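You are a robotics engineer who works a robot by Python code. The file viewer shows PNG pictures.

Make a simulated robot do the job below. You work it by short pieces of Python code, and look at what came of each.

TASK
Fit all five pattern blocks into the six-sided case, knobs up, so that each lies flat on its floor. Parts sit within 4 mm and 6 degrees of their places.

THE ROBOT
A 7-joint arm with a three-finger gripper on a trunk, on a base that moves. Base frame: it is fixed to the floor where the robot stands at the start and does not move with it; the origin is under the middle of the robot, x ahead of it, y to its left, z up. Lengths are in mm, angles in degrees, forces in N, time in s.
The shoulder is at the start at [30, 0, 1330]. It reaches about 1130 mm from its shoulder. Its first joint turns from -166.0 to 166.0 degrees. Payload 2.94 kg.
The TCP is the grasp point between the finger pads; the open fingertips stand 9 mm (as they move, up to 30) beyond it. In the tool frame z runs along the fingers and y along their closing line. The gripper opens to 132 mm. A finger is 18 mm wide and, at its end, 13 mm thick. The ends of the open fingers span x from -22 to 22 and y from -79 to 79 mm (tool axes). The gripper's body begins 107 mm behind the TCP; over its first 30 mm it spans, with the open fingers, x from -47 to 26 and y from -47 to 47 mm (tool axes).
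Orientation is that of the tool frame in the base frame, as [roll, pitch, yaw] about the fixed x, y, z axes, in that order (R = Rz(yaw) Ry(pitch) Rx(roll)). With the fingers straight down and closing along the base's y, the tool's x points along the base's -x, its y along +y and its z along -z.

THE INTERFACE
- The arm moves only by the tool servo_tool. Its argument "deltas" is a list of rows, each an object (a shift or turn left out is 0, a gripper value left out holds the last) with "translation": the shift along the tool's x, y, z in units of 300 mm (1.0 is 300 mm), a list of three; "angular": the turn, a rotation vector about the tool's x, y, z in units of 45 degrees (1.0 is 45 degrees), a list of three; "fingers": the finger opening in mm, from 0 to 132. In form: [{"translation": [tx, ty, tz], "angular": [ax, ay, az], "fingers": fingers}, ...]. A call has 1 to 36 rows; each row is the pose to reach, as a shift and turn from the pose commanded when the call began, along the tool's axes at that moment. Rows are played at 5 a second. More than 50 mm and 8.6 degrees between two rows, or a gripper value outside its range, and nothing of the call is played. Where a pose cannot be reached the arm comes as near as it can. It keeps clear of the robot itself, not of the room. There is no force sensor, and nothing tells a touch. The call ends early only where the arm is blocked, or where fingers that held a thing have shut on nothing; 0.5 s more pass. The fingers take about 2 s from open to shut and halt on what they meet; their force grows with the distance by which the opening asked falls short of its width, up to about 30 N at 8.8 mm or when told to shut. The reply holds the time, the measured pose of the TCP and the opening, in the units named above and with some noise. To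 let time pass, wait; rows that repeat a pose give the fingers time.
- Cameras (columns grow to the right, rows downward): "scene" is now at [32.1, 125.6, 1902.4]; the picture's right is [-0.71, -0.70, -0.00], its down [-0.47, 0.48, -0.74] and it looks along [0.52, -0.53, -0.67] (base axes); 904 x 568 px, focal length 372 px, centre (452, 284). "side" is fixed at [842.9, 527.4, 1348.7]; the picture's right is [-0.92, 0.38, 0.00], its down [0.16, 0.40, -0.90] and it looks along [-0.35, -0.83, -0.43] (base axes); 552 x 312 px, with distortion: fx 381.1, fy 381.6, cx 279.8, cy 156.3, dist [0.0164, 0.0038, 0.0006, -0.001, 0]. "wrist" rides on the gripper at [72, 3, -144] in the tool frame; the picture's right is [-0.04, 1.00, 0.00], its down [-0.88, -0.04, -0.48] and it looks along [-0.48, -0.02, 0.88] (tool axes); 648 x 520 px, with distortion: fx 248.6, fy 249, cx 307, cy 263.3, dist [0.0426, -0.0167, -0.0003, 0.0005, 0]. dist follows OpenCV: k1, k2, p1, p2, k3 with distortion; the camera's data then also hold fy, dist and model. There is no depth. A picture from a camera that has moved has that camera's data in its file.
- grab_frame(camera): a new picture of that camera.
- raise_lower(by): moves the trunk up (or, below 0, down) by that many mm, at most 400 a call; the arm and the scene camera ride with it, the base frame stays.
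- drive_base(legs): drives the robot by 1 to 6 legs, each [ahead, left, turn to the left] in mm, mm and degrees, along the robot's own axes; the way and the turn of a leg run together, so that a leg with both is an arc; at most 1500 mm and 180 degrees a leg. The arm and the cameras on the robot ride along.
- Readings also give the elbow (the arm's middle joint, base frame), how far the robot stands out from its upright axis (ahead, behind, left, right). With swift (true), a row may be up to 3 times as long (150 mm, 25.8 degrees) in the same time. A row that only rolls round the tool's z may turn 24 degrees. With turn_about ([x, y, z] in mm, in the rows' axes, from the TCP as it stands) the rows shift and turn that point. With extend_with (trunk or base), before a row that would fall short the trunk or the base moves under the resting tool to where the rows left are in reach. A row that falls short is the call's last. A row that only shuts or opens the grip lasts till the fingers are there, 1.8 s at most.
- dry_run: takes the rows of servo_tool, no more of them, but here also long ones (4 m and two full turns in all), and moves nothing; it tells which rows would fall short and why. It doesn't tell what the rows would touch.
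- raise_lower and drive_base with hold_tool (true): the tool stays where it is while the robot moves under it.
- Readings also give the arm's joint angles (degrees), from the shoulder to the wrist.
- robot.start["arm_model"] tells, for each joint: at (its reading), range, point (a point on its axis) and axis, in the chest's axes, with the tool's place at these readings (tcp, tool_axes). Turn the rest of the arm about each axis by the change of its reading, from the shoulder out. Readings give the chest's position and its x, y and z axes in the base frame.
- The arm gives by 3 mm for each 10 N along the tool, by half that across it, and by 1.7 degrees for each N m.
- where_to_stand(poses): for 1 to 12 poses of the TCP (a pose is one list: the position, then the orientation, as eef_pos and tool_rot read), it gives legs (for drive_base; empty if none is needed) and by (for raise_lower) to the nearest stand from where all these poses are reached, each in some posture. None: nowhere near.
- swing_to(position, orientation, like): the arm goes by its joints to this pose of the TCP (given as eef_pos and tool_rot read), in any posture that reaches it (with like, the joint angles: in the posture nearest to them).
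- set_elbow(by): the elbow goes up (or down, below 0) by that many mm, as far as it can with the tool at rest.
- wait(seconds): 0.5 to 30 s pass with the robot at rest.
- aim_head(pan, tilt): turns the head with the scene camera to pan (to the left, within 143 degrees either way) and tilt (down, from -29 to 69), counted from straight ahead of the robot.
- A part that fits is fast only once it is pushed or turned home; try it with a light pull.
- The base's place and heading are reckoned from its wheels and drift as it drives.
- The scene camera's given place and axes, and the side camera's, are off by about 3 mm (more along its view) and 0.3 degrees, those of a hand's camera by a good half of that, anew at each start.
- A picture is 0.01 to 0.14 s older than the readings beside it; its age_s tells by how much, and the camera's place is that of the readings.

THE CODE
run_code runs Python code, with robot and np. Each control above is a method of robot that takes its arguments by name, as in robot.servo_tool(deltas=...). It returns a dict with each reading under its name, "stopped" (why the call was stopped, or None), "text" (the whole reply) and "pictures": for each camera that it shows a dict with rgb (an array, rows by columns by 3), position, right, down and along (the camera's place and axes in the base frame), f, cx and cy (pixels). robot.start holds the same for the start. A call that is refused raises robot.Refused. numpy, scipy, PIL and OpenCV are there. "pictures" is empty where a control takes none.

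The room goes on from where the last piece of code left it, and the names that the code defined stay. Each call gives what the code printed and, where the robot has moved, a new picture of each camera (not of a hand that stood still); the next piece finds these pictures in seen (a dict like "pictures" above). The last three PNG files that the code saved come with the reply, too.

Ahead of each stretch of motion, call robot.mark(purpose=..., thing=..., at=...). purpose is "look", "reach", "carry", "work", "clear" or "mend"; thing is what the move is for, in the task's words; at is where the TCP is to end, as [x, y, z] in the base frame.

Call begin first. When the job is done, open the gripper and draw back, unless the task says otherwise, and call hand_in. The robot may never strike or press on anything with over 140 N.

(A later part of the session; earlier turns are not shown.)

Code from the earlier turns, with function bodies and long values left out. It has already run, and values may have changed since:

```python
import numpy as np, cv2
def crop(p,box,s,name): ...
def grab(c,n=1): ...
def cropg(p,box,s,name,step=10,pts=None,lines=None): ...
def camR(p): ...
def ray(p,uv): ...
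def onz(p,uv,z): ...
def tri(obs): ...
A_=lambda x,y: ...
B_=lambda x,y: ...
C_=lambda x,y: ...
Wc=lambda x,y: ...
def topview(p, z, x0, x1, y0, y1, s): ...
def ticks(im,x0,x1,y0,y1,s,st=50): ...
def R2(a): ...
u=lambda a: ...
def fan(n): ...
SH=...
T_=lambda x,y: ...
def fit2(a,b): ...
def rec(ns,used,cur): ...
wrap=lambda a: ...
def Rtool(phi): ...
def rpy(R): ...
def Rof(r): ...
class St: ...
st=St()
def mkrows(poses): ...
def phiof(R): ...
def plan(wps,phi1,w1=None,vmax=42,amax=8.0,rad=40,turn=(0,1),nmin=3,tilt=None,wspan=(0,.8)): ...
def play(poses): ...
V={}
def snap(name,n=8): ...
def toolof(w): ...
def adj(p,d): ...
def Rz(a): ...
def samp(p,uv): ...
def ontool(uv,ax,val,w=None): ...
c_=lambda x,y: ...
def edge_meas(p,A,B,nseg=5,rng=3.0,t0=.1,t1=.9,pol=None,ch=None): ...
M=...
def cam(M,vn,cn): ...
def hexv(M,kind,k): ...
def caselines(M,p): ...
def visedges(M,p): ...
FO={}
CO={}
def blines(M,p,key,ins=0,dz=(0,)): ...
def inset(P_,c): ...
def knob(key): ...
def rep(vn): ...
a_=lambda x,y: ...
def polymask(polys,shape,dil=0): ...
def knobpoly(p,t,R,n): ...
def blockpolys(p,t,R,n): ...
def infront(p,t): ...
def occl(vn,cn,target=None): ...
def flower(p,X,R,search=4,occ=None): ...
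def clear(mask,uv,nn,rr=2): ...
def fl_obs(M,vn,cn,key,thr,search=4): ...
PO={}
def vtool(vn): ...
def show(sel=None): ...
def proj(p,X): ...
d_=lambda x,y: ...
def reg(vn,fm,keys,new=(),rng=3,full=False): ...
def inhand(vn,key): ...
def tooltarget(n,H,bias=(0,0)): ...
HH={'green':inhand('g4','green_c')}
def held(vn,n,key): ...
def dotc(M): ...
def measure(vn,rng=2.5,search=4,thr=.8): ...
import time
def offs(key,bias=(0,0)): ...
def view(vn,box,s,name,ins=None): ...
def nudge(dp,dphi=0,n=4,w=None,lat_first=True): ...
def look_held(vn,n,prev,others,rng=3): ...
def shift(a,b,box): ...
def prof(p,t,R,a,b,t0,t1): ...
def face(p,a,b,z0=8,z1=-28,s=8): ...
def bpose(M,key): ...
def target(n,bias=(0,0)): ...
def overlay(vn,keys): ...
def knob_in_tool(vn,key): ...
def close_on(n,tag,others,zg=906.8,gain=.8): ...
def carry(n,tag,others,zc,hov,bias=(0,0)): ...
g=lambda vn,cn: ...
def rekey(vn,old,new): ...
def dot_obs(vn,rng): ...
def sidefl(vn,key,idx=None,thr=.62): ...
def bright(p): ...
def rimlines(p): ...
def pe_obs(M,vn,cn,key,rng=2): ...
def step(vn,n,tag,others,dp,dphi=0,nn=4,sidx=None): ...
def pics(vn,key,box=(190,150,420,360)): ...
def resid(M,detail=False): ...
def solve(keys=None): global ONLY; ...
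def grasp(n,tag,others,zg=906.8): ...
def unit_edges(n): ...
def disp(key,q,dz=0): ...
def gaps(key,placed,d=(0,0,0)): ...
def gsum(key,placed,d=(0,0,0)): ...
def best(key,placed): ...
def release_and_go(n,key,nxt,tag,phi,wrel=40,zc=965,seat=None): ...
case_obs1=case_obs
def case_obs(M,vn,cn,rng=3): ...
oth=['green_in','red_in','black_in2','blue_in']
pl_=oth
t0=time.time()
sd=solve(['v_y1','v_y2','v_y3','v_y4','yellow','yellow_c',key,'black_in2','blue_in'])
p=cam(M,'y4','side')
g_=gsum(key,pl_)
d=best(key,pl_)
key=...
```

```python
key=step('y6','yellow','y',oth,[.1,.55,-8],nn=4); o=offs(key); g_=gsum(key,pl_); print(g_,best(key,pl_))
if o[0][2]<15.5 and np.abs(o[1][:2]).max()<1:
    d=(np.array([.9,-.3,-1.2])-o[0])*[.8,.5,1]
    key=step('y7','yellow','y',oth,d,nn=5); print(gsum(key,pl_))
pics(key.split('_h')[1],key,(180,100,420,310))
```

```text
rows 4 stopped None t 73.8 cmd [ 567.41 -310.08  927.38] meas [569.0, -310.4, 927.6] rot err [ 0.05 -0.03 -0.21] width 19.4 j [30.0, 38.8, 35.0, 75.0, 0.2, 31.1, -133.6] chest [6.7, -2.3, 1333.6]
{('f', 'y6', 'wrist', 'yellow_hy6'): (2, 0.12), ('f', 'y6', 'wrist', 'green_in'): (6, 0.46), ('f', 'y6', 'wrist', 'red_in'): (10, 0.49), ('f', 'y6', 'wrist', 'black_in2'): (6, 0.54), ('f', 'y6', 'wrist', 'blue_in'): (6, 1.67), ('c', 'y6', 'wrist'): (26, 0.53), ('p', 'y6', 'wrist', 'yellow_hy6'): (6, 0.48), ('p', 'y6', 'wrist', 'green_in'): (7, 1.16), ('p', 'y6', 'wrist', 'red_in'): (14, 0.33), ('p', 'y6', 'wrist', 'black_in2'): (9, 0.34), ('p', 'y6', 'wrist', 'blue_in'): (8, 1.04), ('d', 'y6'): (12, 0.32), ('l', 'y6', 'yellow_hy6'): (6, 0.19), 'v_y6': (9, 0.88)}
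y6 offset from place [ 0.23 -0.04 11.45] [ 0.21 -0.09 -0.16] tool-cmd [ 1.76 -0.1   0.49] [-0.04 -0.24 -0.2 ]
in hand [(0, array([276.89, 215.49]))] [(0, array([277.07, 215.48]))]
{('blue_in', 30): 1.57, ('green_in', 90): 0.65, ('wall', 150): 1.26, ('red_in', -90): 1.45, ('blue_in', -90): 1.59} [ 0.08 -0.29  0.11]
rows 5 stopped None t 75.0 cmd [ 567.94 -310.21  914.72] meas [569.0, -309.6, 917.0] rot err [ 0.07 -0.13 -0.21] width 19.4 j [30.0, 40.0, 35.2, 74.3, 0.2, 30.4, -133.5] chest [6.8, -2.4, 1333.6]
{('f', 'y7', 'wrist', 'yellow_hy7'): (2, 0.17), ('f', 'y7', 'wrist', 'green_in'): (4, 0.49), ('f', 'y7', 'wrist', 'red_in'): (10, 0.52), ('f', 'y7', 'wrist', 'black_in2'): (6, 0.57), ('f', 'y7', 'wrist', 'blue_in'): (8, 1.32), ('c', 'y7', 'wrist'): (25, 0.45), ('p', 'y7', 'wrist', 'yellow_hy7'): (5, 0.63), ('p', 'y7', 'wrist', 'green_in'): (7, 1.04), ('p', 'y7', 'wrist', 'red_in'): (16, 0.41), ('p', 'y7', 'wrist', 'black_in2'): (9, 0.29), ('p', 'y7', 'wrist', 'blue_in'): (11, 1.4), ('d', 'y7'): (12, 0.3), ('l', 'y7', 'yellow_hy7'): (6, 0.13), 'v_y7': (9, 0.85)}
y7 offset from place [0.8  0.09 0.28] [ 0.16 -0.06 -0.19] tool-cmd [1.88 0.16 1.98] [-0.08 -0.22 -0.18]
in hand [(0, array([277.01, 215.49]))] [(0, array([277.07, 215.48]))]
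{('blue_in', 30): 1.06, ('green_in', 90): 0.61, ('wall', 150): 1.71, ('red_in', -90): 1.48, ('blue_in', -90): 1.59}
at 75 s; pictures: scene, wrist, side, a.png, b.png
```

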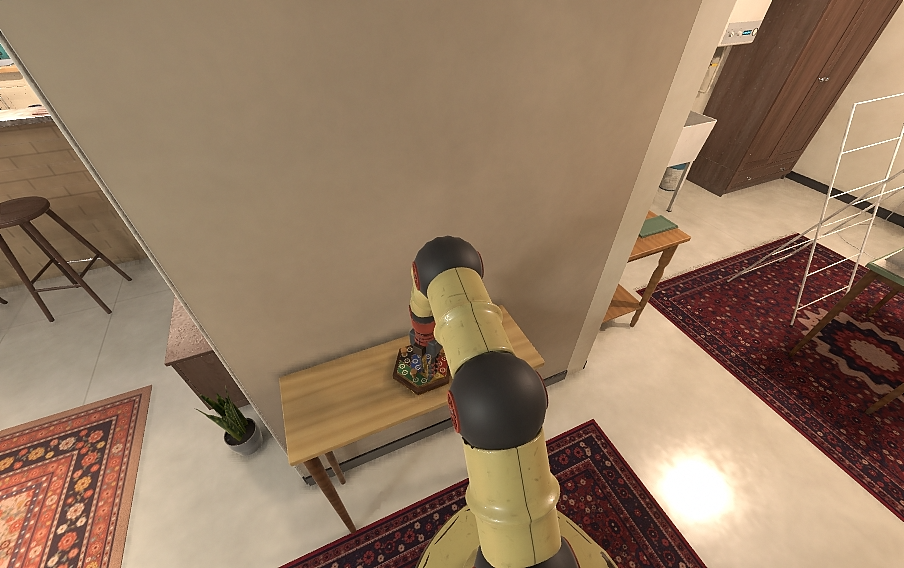

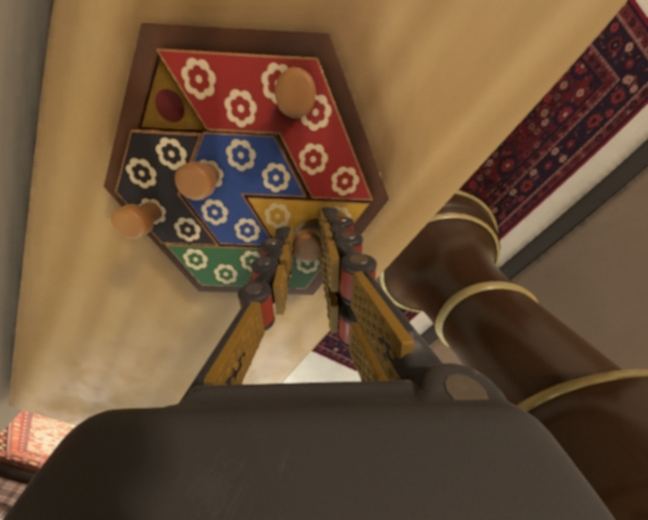

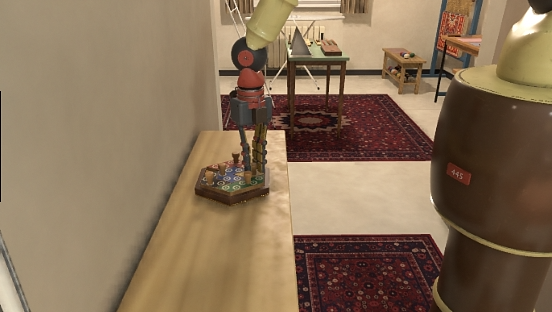

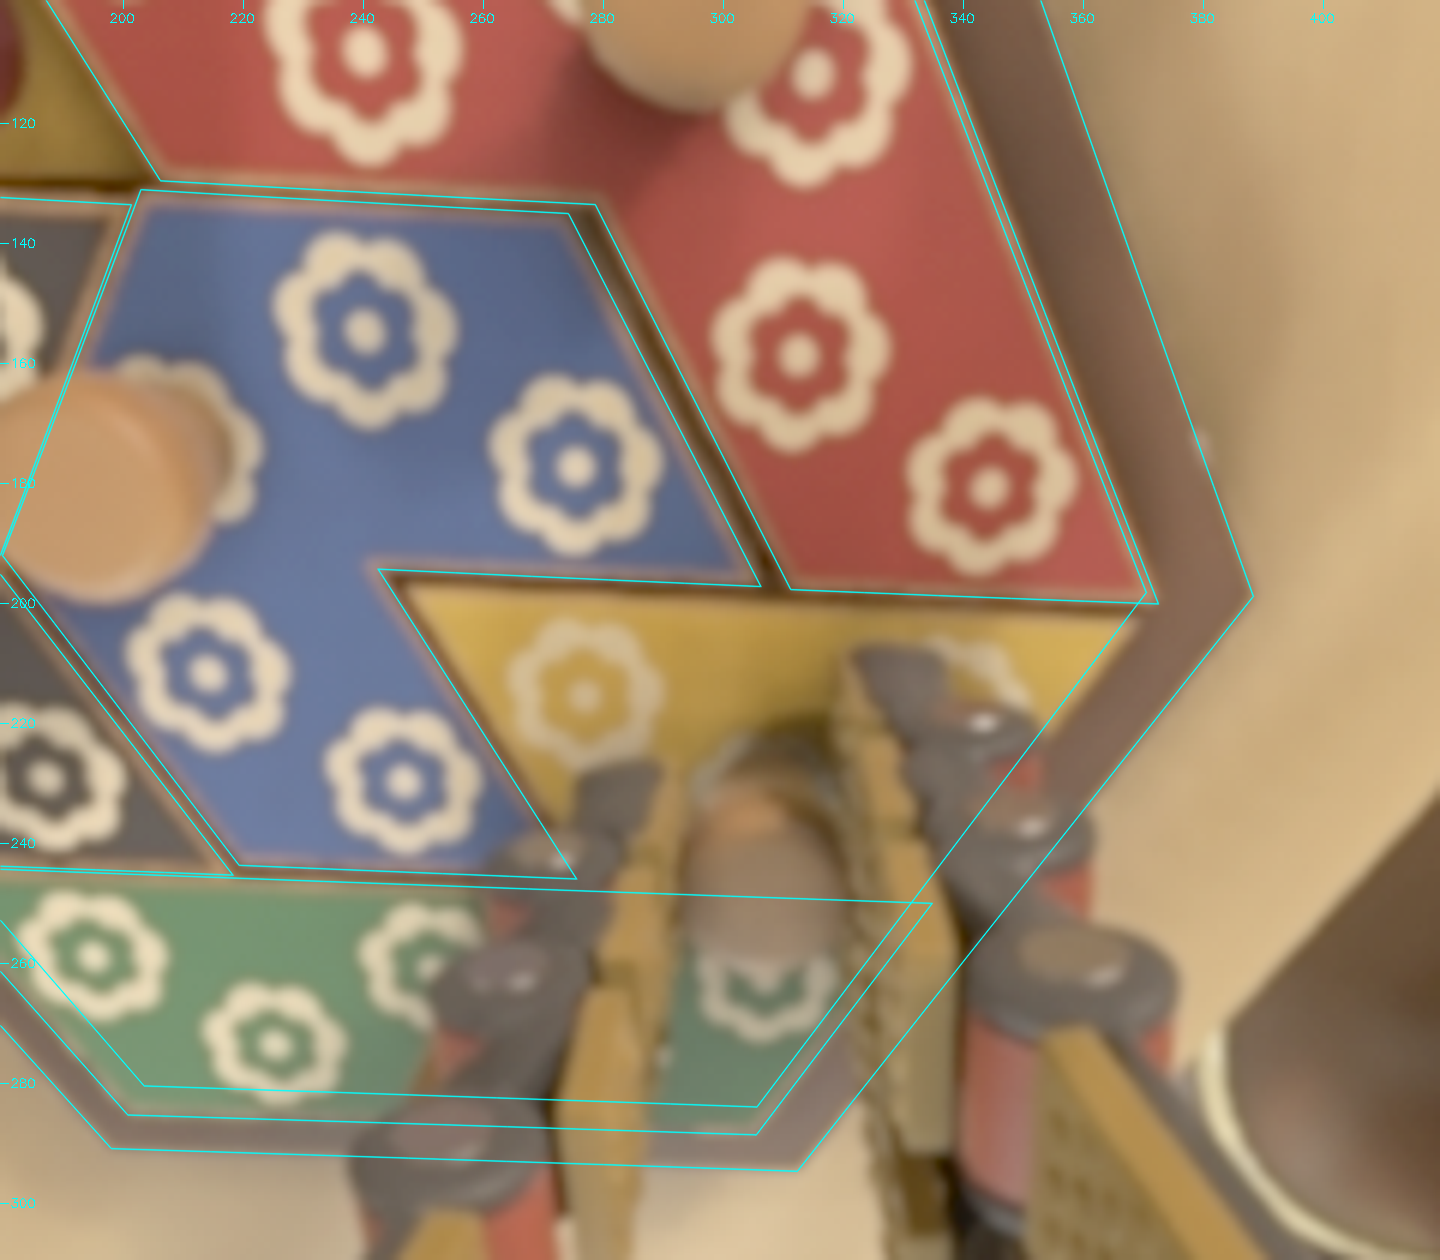

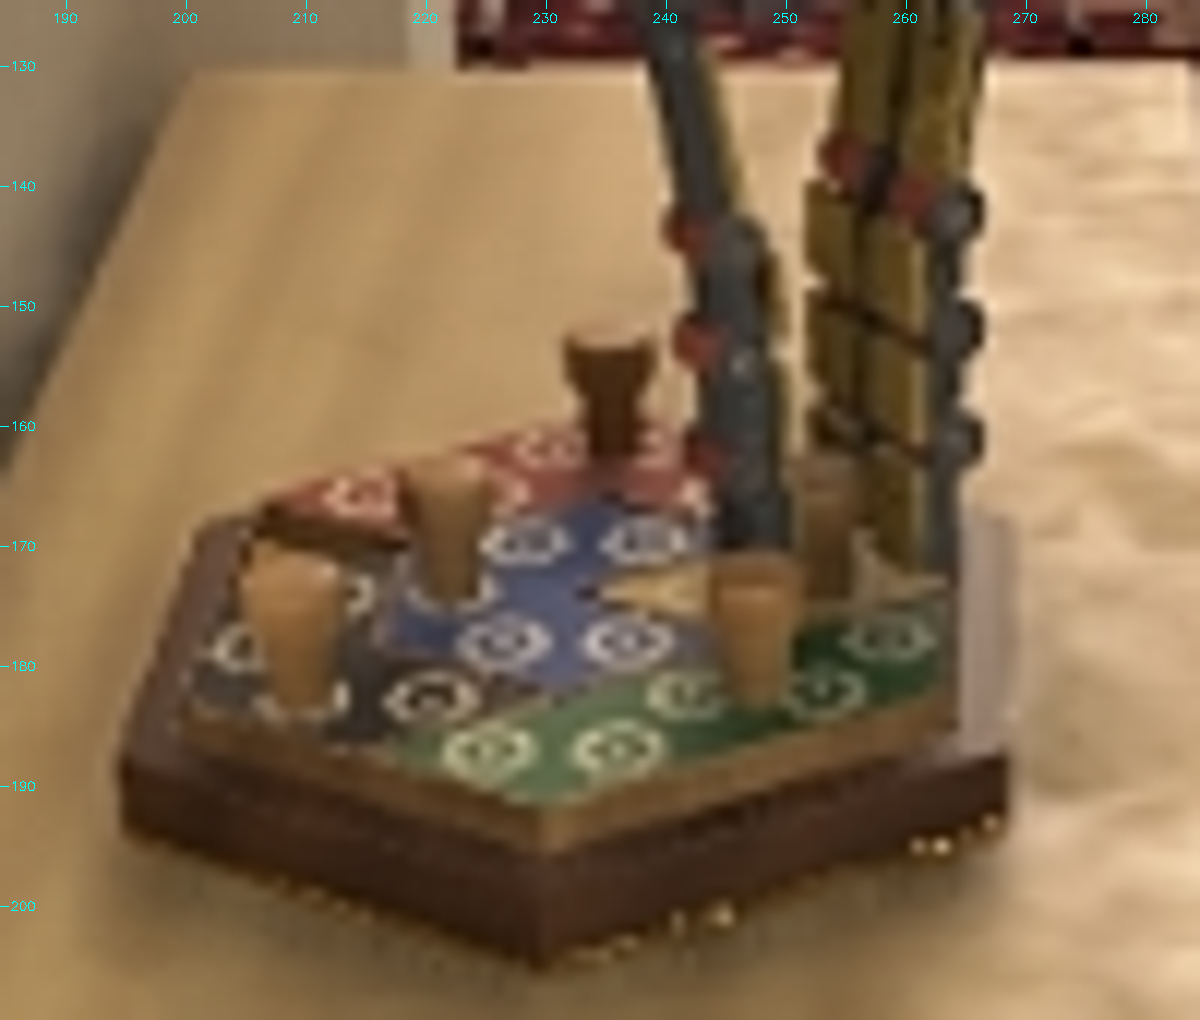

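```python
robot.mark(purpose='clear',thing='yellow pattern block',at=[500,-260,1070])
r=play([(st.p,st.R,30)]); assert r['width']>26
M['yellow_in']=M[key][[0,1,3]].copy()
r=play(plan([(st.p[0],st.p[1],1000),(500,-260,1070)],phiof(st.R),132,vmax=26,rad=35,tilt=(0,.25,0),wspan=(.3,1)))
snap('end'); M['v_end']=np.zeros(6)
ks=oth+['yellow_in']; fin=[]
for k in ks:
    f=k.split('_')[0]+'_fin'; t,R=bpose(M,k); M[f]=np.r_[t,M[k][2],0,0]; fin.append(f)
reg('end','wide',ks,['yellow_in'])
for k in ks: print(k,offs(k),len(FO['end','wrist',k]))
# independent heights: each flower triangulated from the wrist and side cameras
for k in ks:
    a={i:uv for i,uv,q in FO['end','wrist',k]}; b={i:uv for i,uv,q in fl_obs(M,'end','side',k,.55)}
    t,R=target(k.split('_')[0])
    print(k,[(tri([(cam(M,'end','wrist'),a[i]),(cam(M,'end','side'),b[i])])[0]-(t+R@np.r_[SH[k.split('_')[0]]['cells'][i]*M['s'],0])).round(1).tolist() for i in a if i in b])
cropg(V['end']['wrist'],(100,40,340,250),5,'a.png',0); cropg(V['end']['side'],(185,135,285,212),11,'b.png',0)
```

```text
rows 1 stopped None t 75.9 cmd [ 567.94 -310.21  914.72] meas [569.7, -308.8, 916.3] rot err [ 0.15 -0.01 -0.21] width 30.2 j [29.9, 39.9, 35.2, 74.4, 0.3, 30.4, -133.5] chest [6.6, -2.3, 1333.6]
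rows 11 stopped None t 78.6 cmd [ 500. -260. 1070.] meas [500.8, -259.6, 1069.9] rot err [ 0.29 -0.18  0.19] width 131.5 j [29.0, 15.8, 35.9, 93.5, 0.4, 34.7, -133.0] chest [5.7, -1.9, 1333.0]
{('f', 'end', 'wrist', 'green_in'): (8, 0.63), ('f', 'end', 'wrist', 'red_in'): (10, 0.35), ('f', 'end', 'wrist', 'black_in2'): (6, 0.49), ('f', 'end', 'wrist', 'blue_in'): (8, 1.07), ('f', 'end', 'wrist', 'yellow_in'): (4, 0.2), ('c', 'end', 'wrist'): (20, 0.79), ('p', 'end', 'wrist', 'green_in'): (14, 1.8), ('p', 'end', 'wrist', 'red_in'): (14, 1.09), ('p', 'end', 'wrist', 'black_in2'): (9, 0.86), ('p', 'end', 'wrist', 'blue_in'): (12, 1.4), ('p', 'end', 'wrist', 'yellow_in'): (7, 0.88), ('d', 'end'): (10, 0.77), 'v_end': (9, 0.32)}
green_in (array([-0.54, -0.23,  0.  ]), array([0.  , 0.  , 0.15])) 4
red_in (array([-0.9 , -0.61,  0.  ]), array([ 0.  ,  0.  , -0.02])) 5
black_in2 (array([0.86, 0.94, 0.  ]), array([0.  , 0.  , 0.12])) 3
blue_in (array([ 1.36, -0.56,  0.  ]), array([ 0.  ,  0.  , -0.07])) 4
yellow_in (array([0.14, 0.7 , 0.  ]), array([ 0.  ,  0.  , -0.14])) 2
green_in [[-0.7, -0.2, 0.1], [-0.9, -0.1, -0.2], [-0.6, -0.3, 0.2], [-0.7, -0.1, 0.1]]
red_in [[-0.7, -0.7, -0.0], [-1.1, -0.5, 0.2], [-0.9, -0.7, -0.3]]
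black_in2 [[0.7, 0.8, 0.3]]
blue_in [[1.5, -0.6, -0.1], [1.4, -0.6, 0.0], [1.3, -0.5, -0.2], [1.6, -0.6, -0.1]]
yellow_in [[-0.2, 0.8, 0.1]]
at 79 s; pictures: scene, wrist, side, a.png, b.png
```

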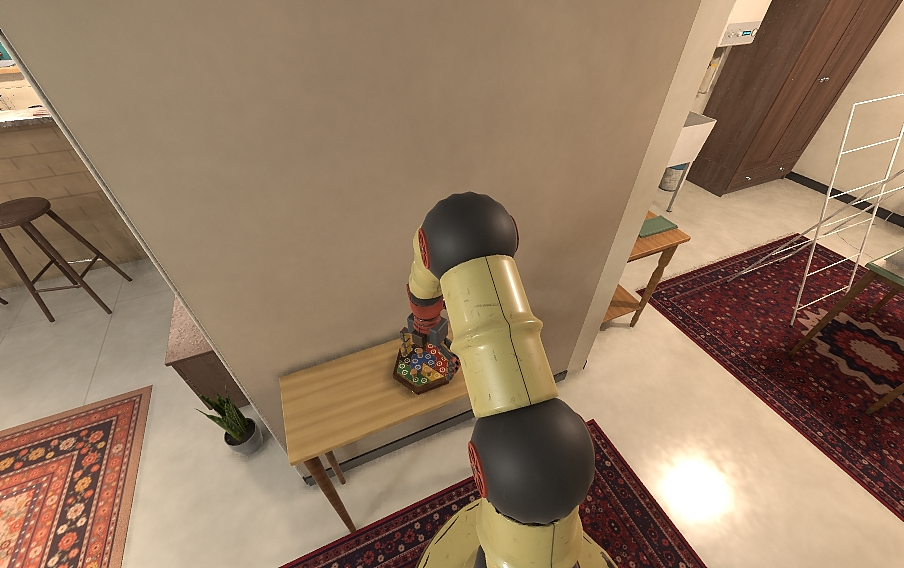

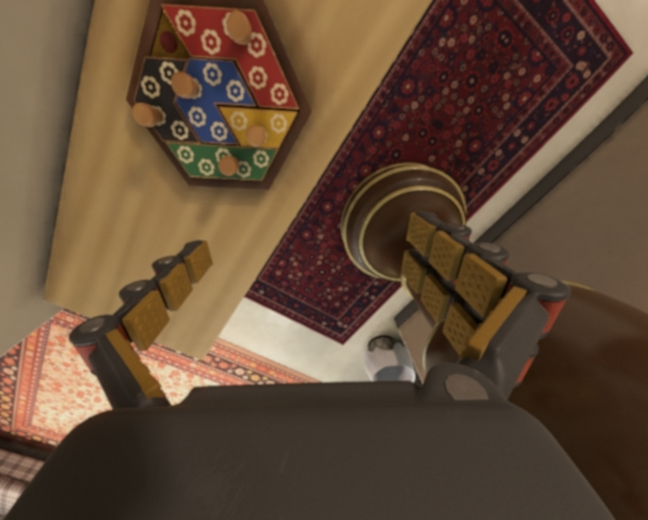

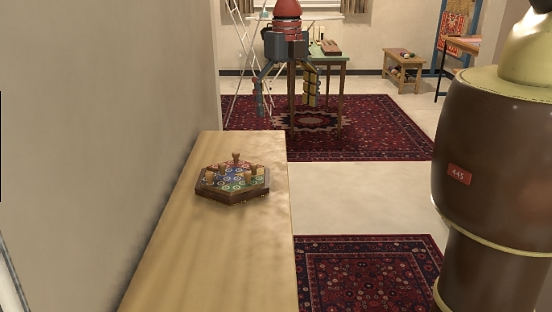

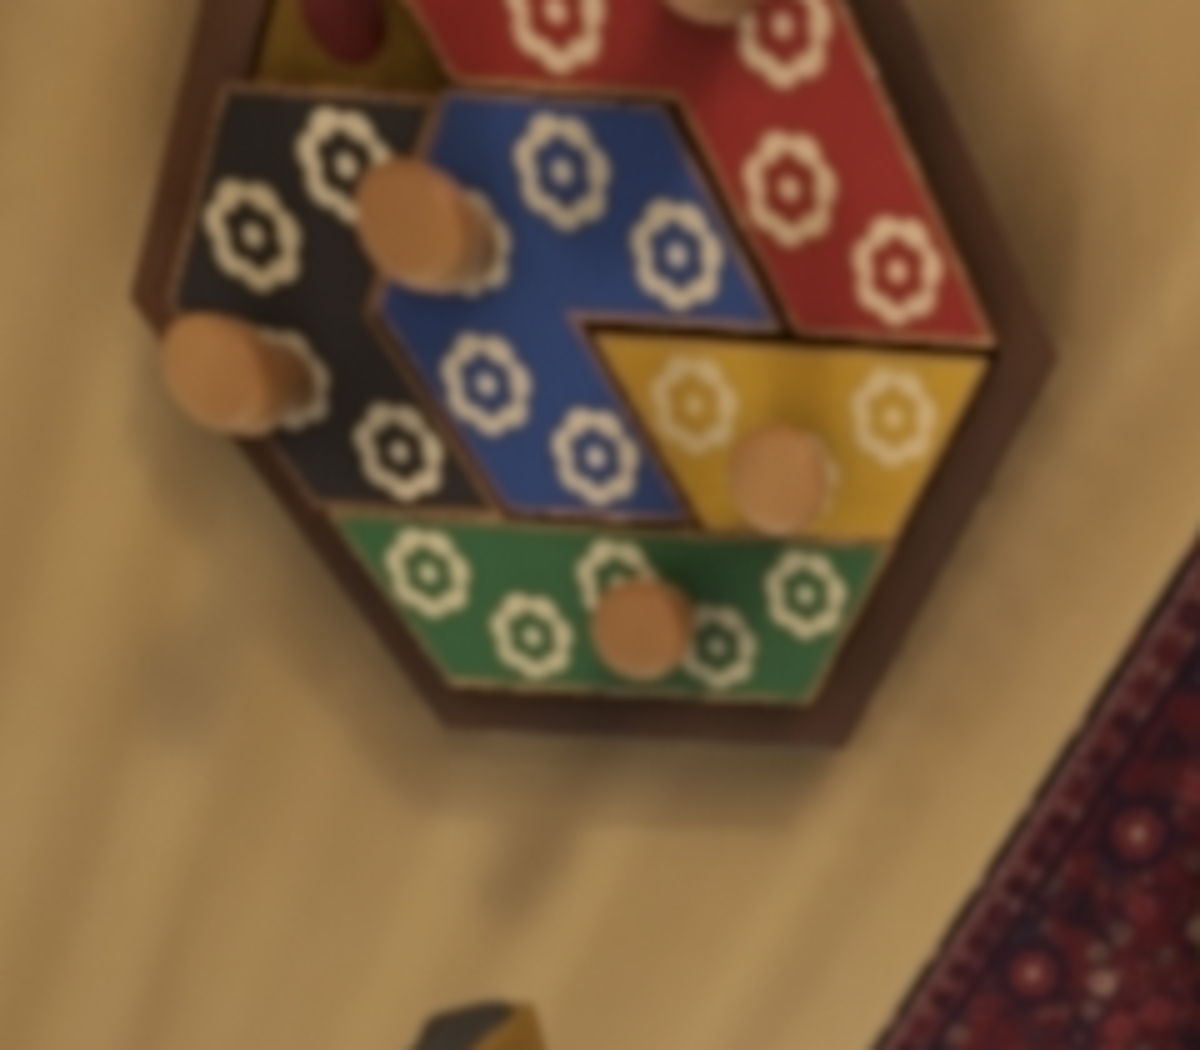

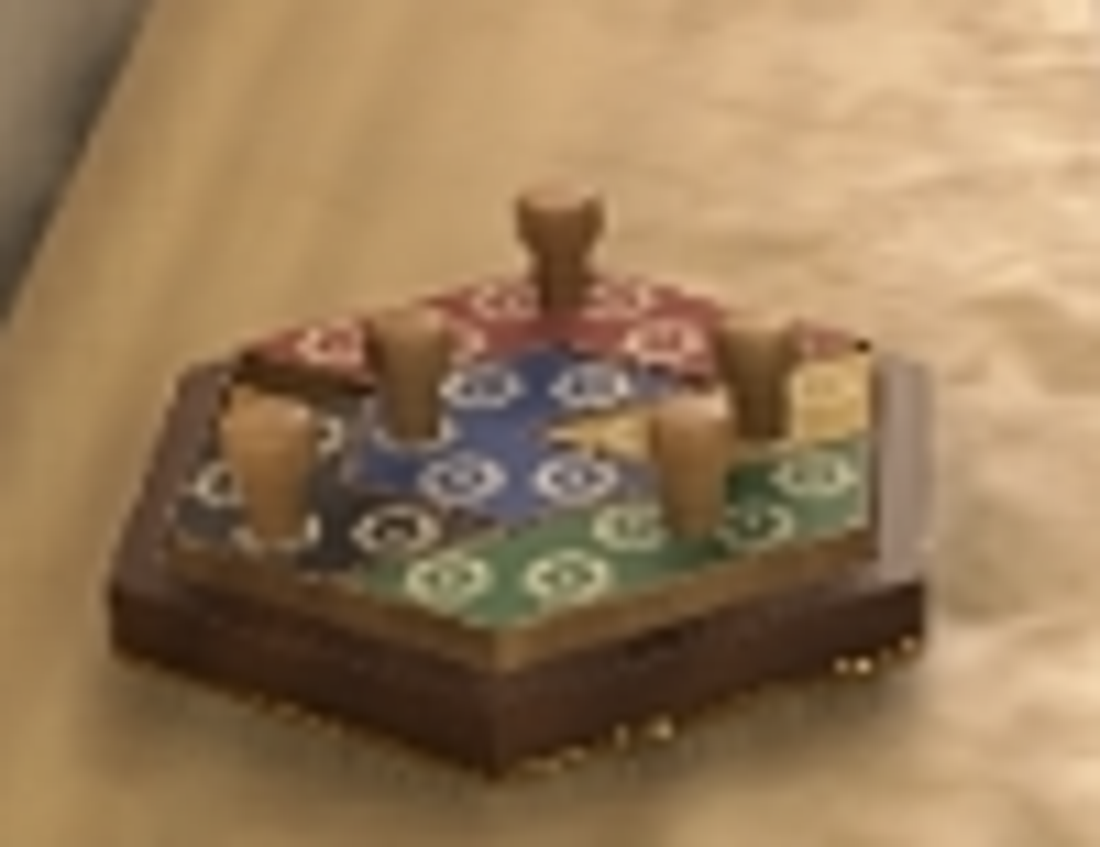

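Request:
hand_in()

```text
Handed in.
```

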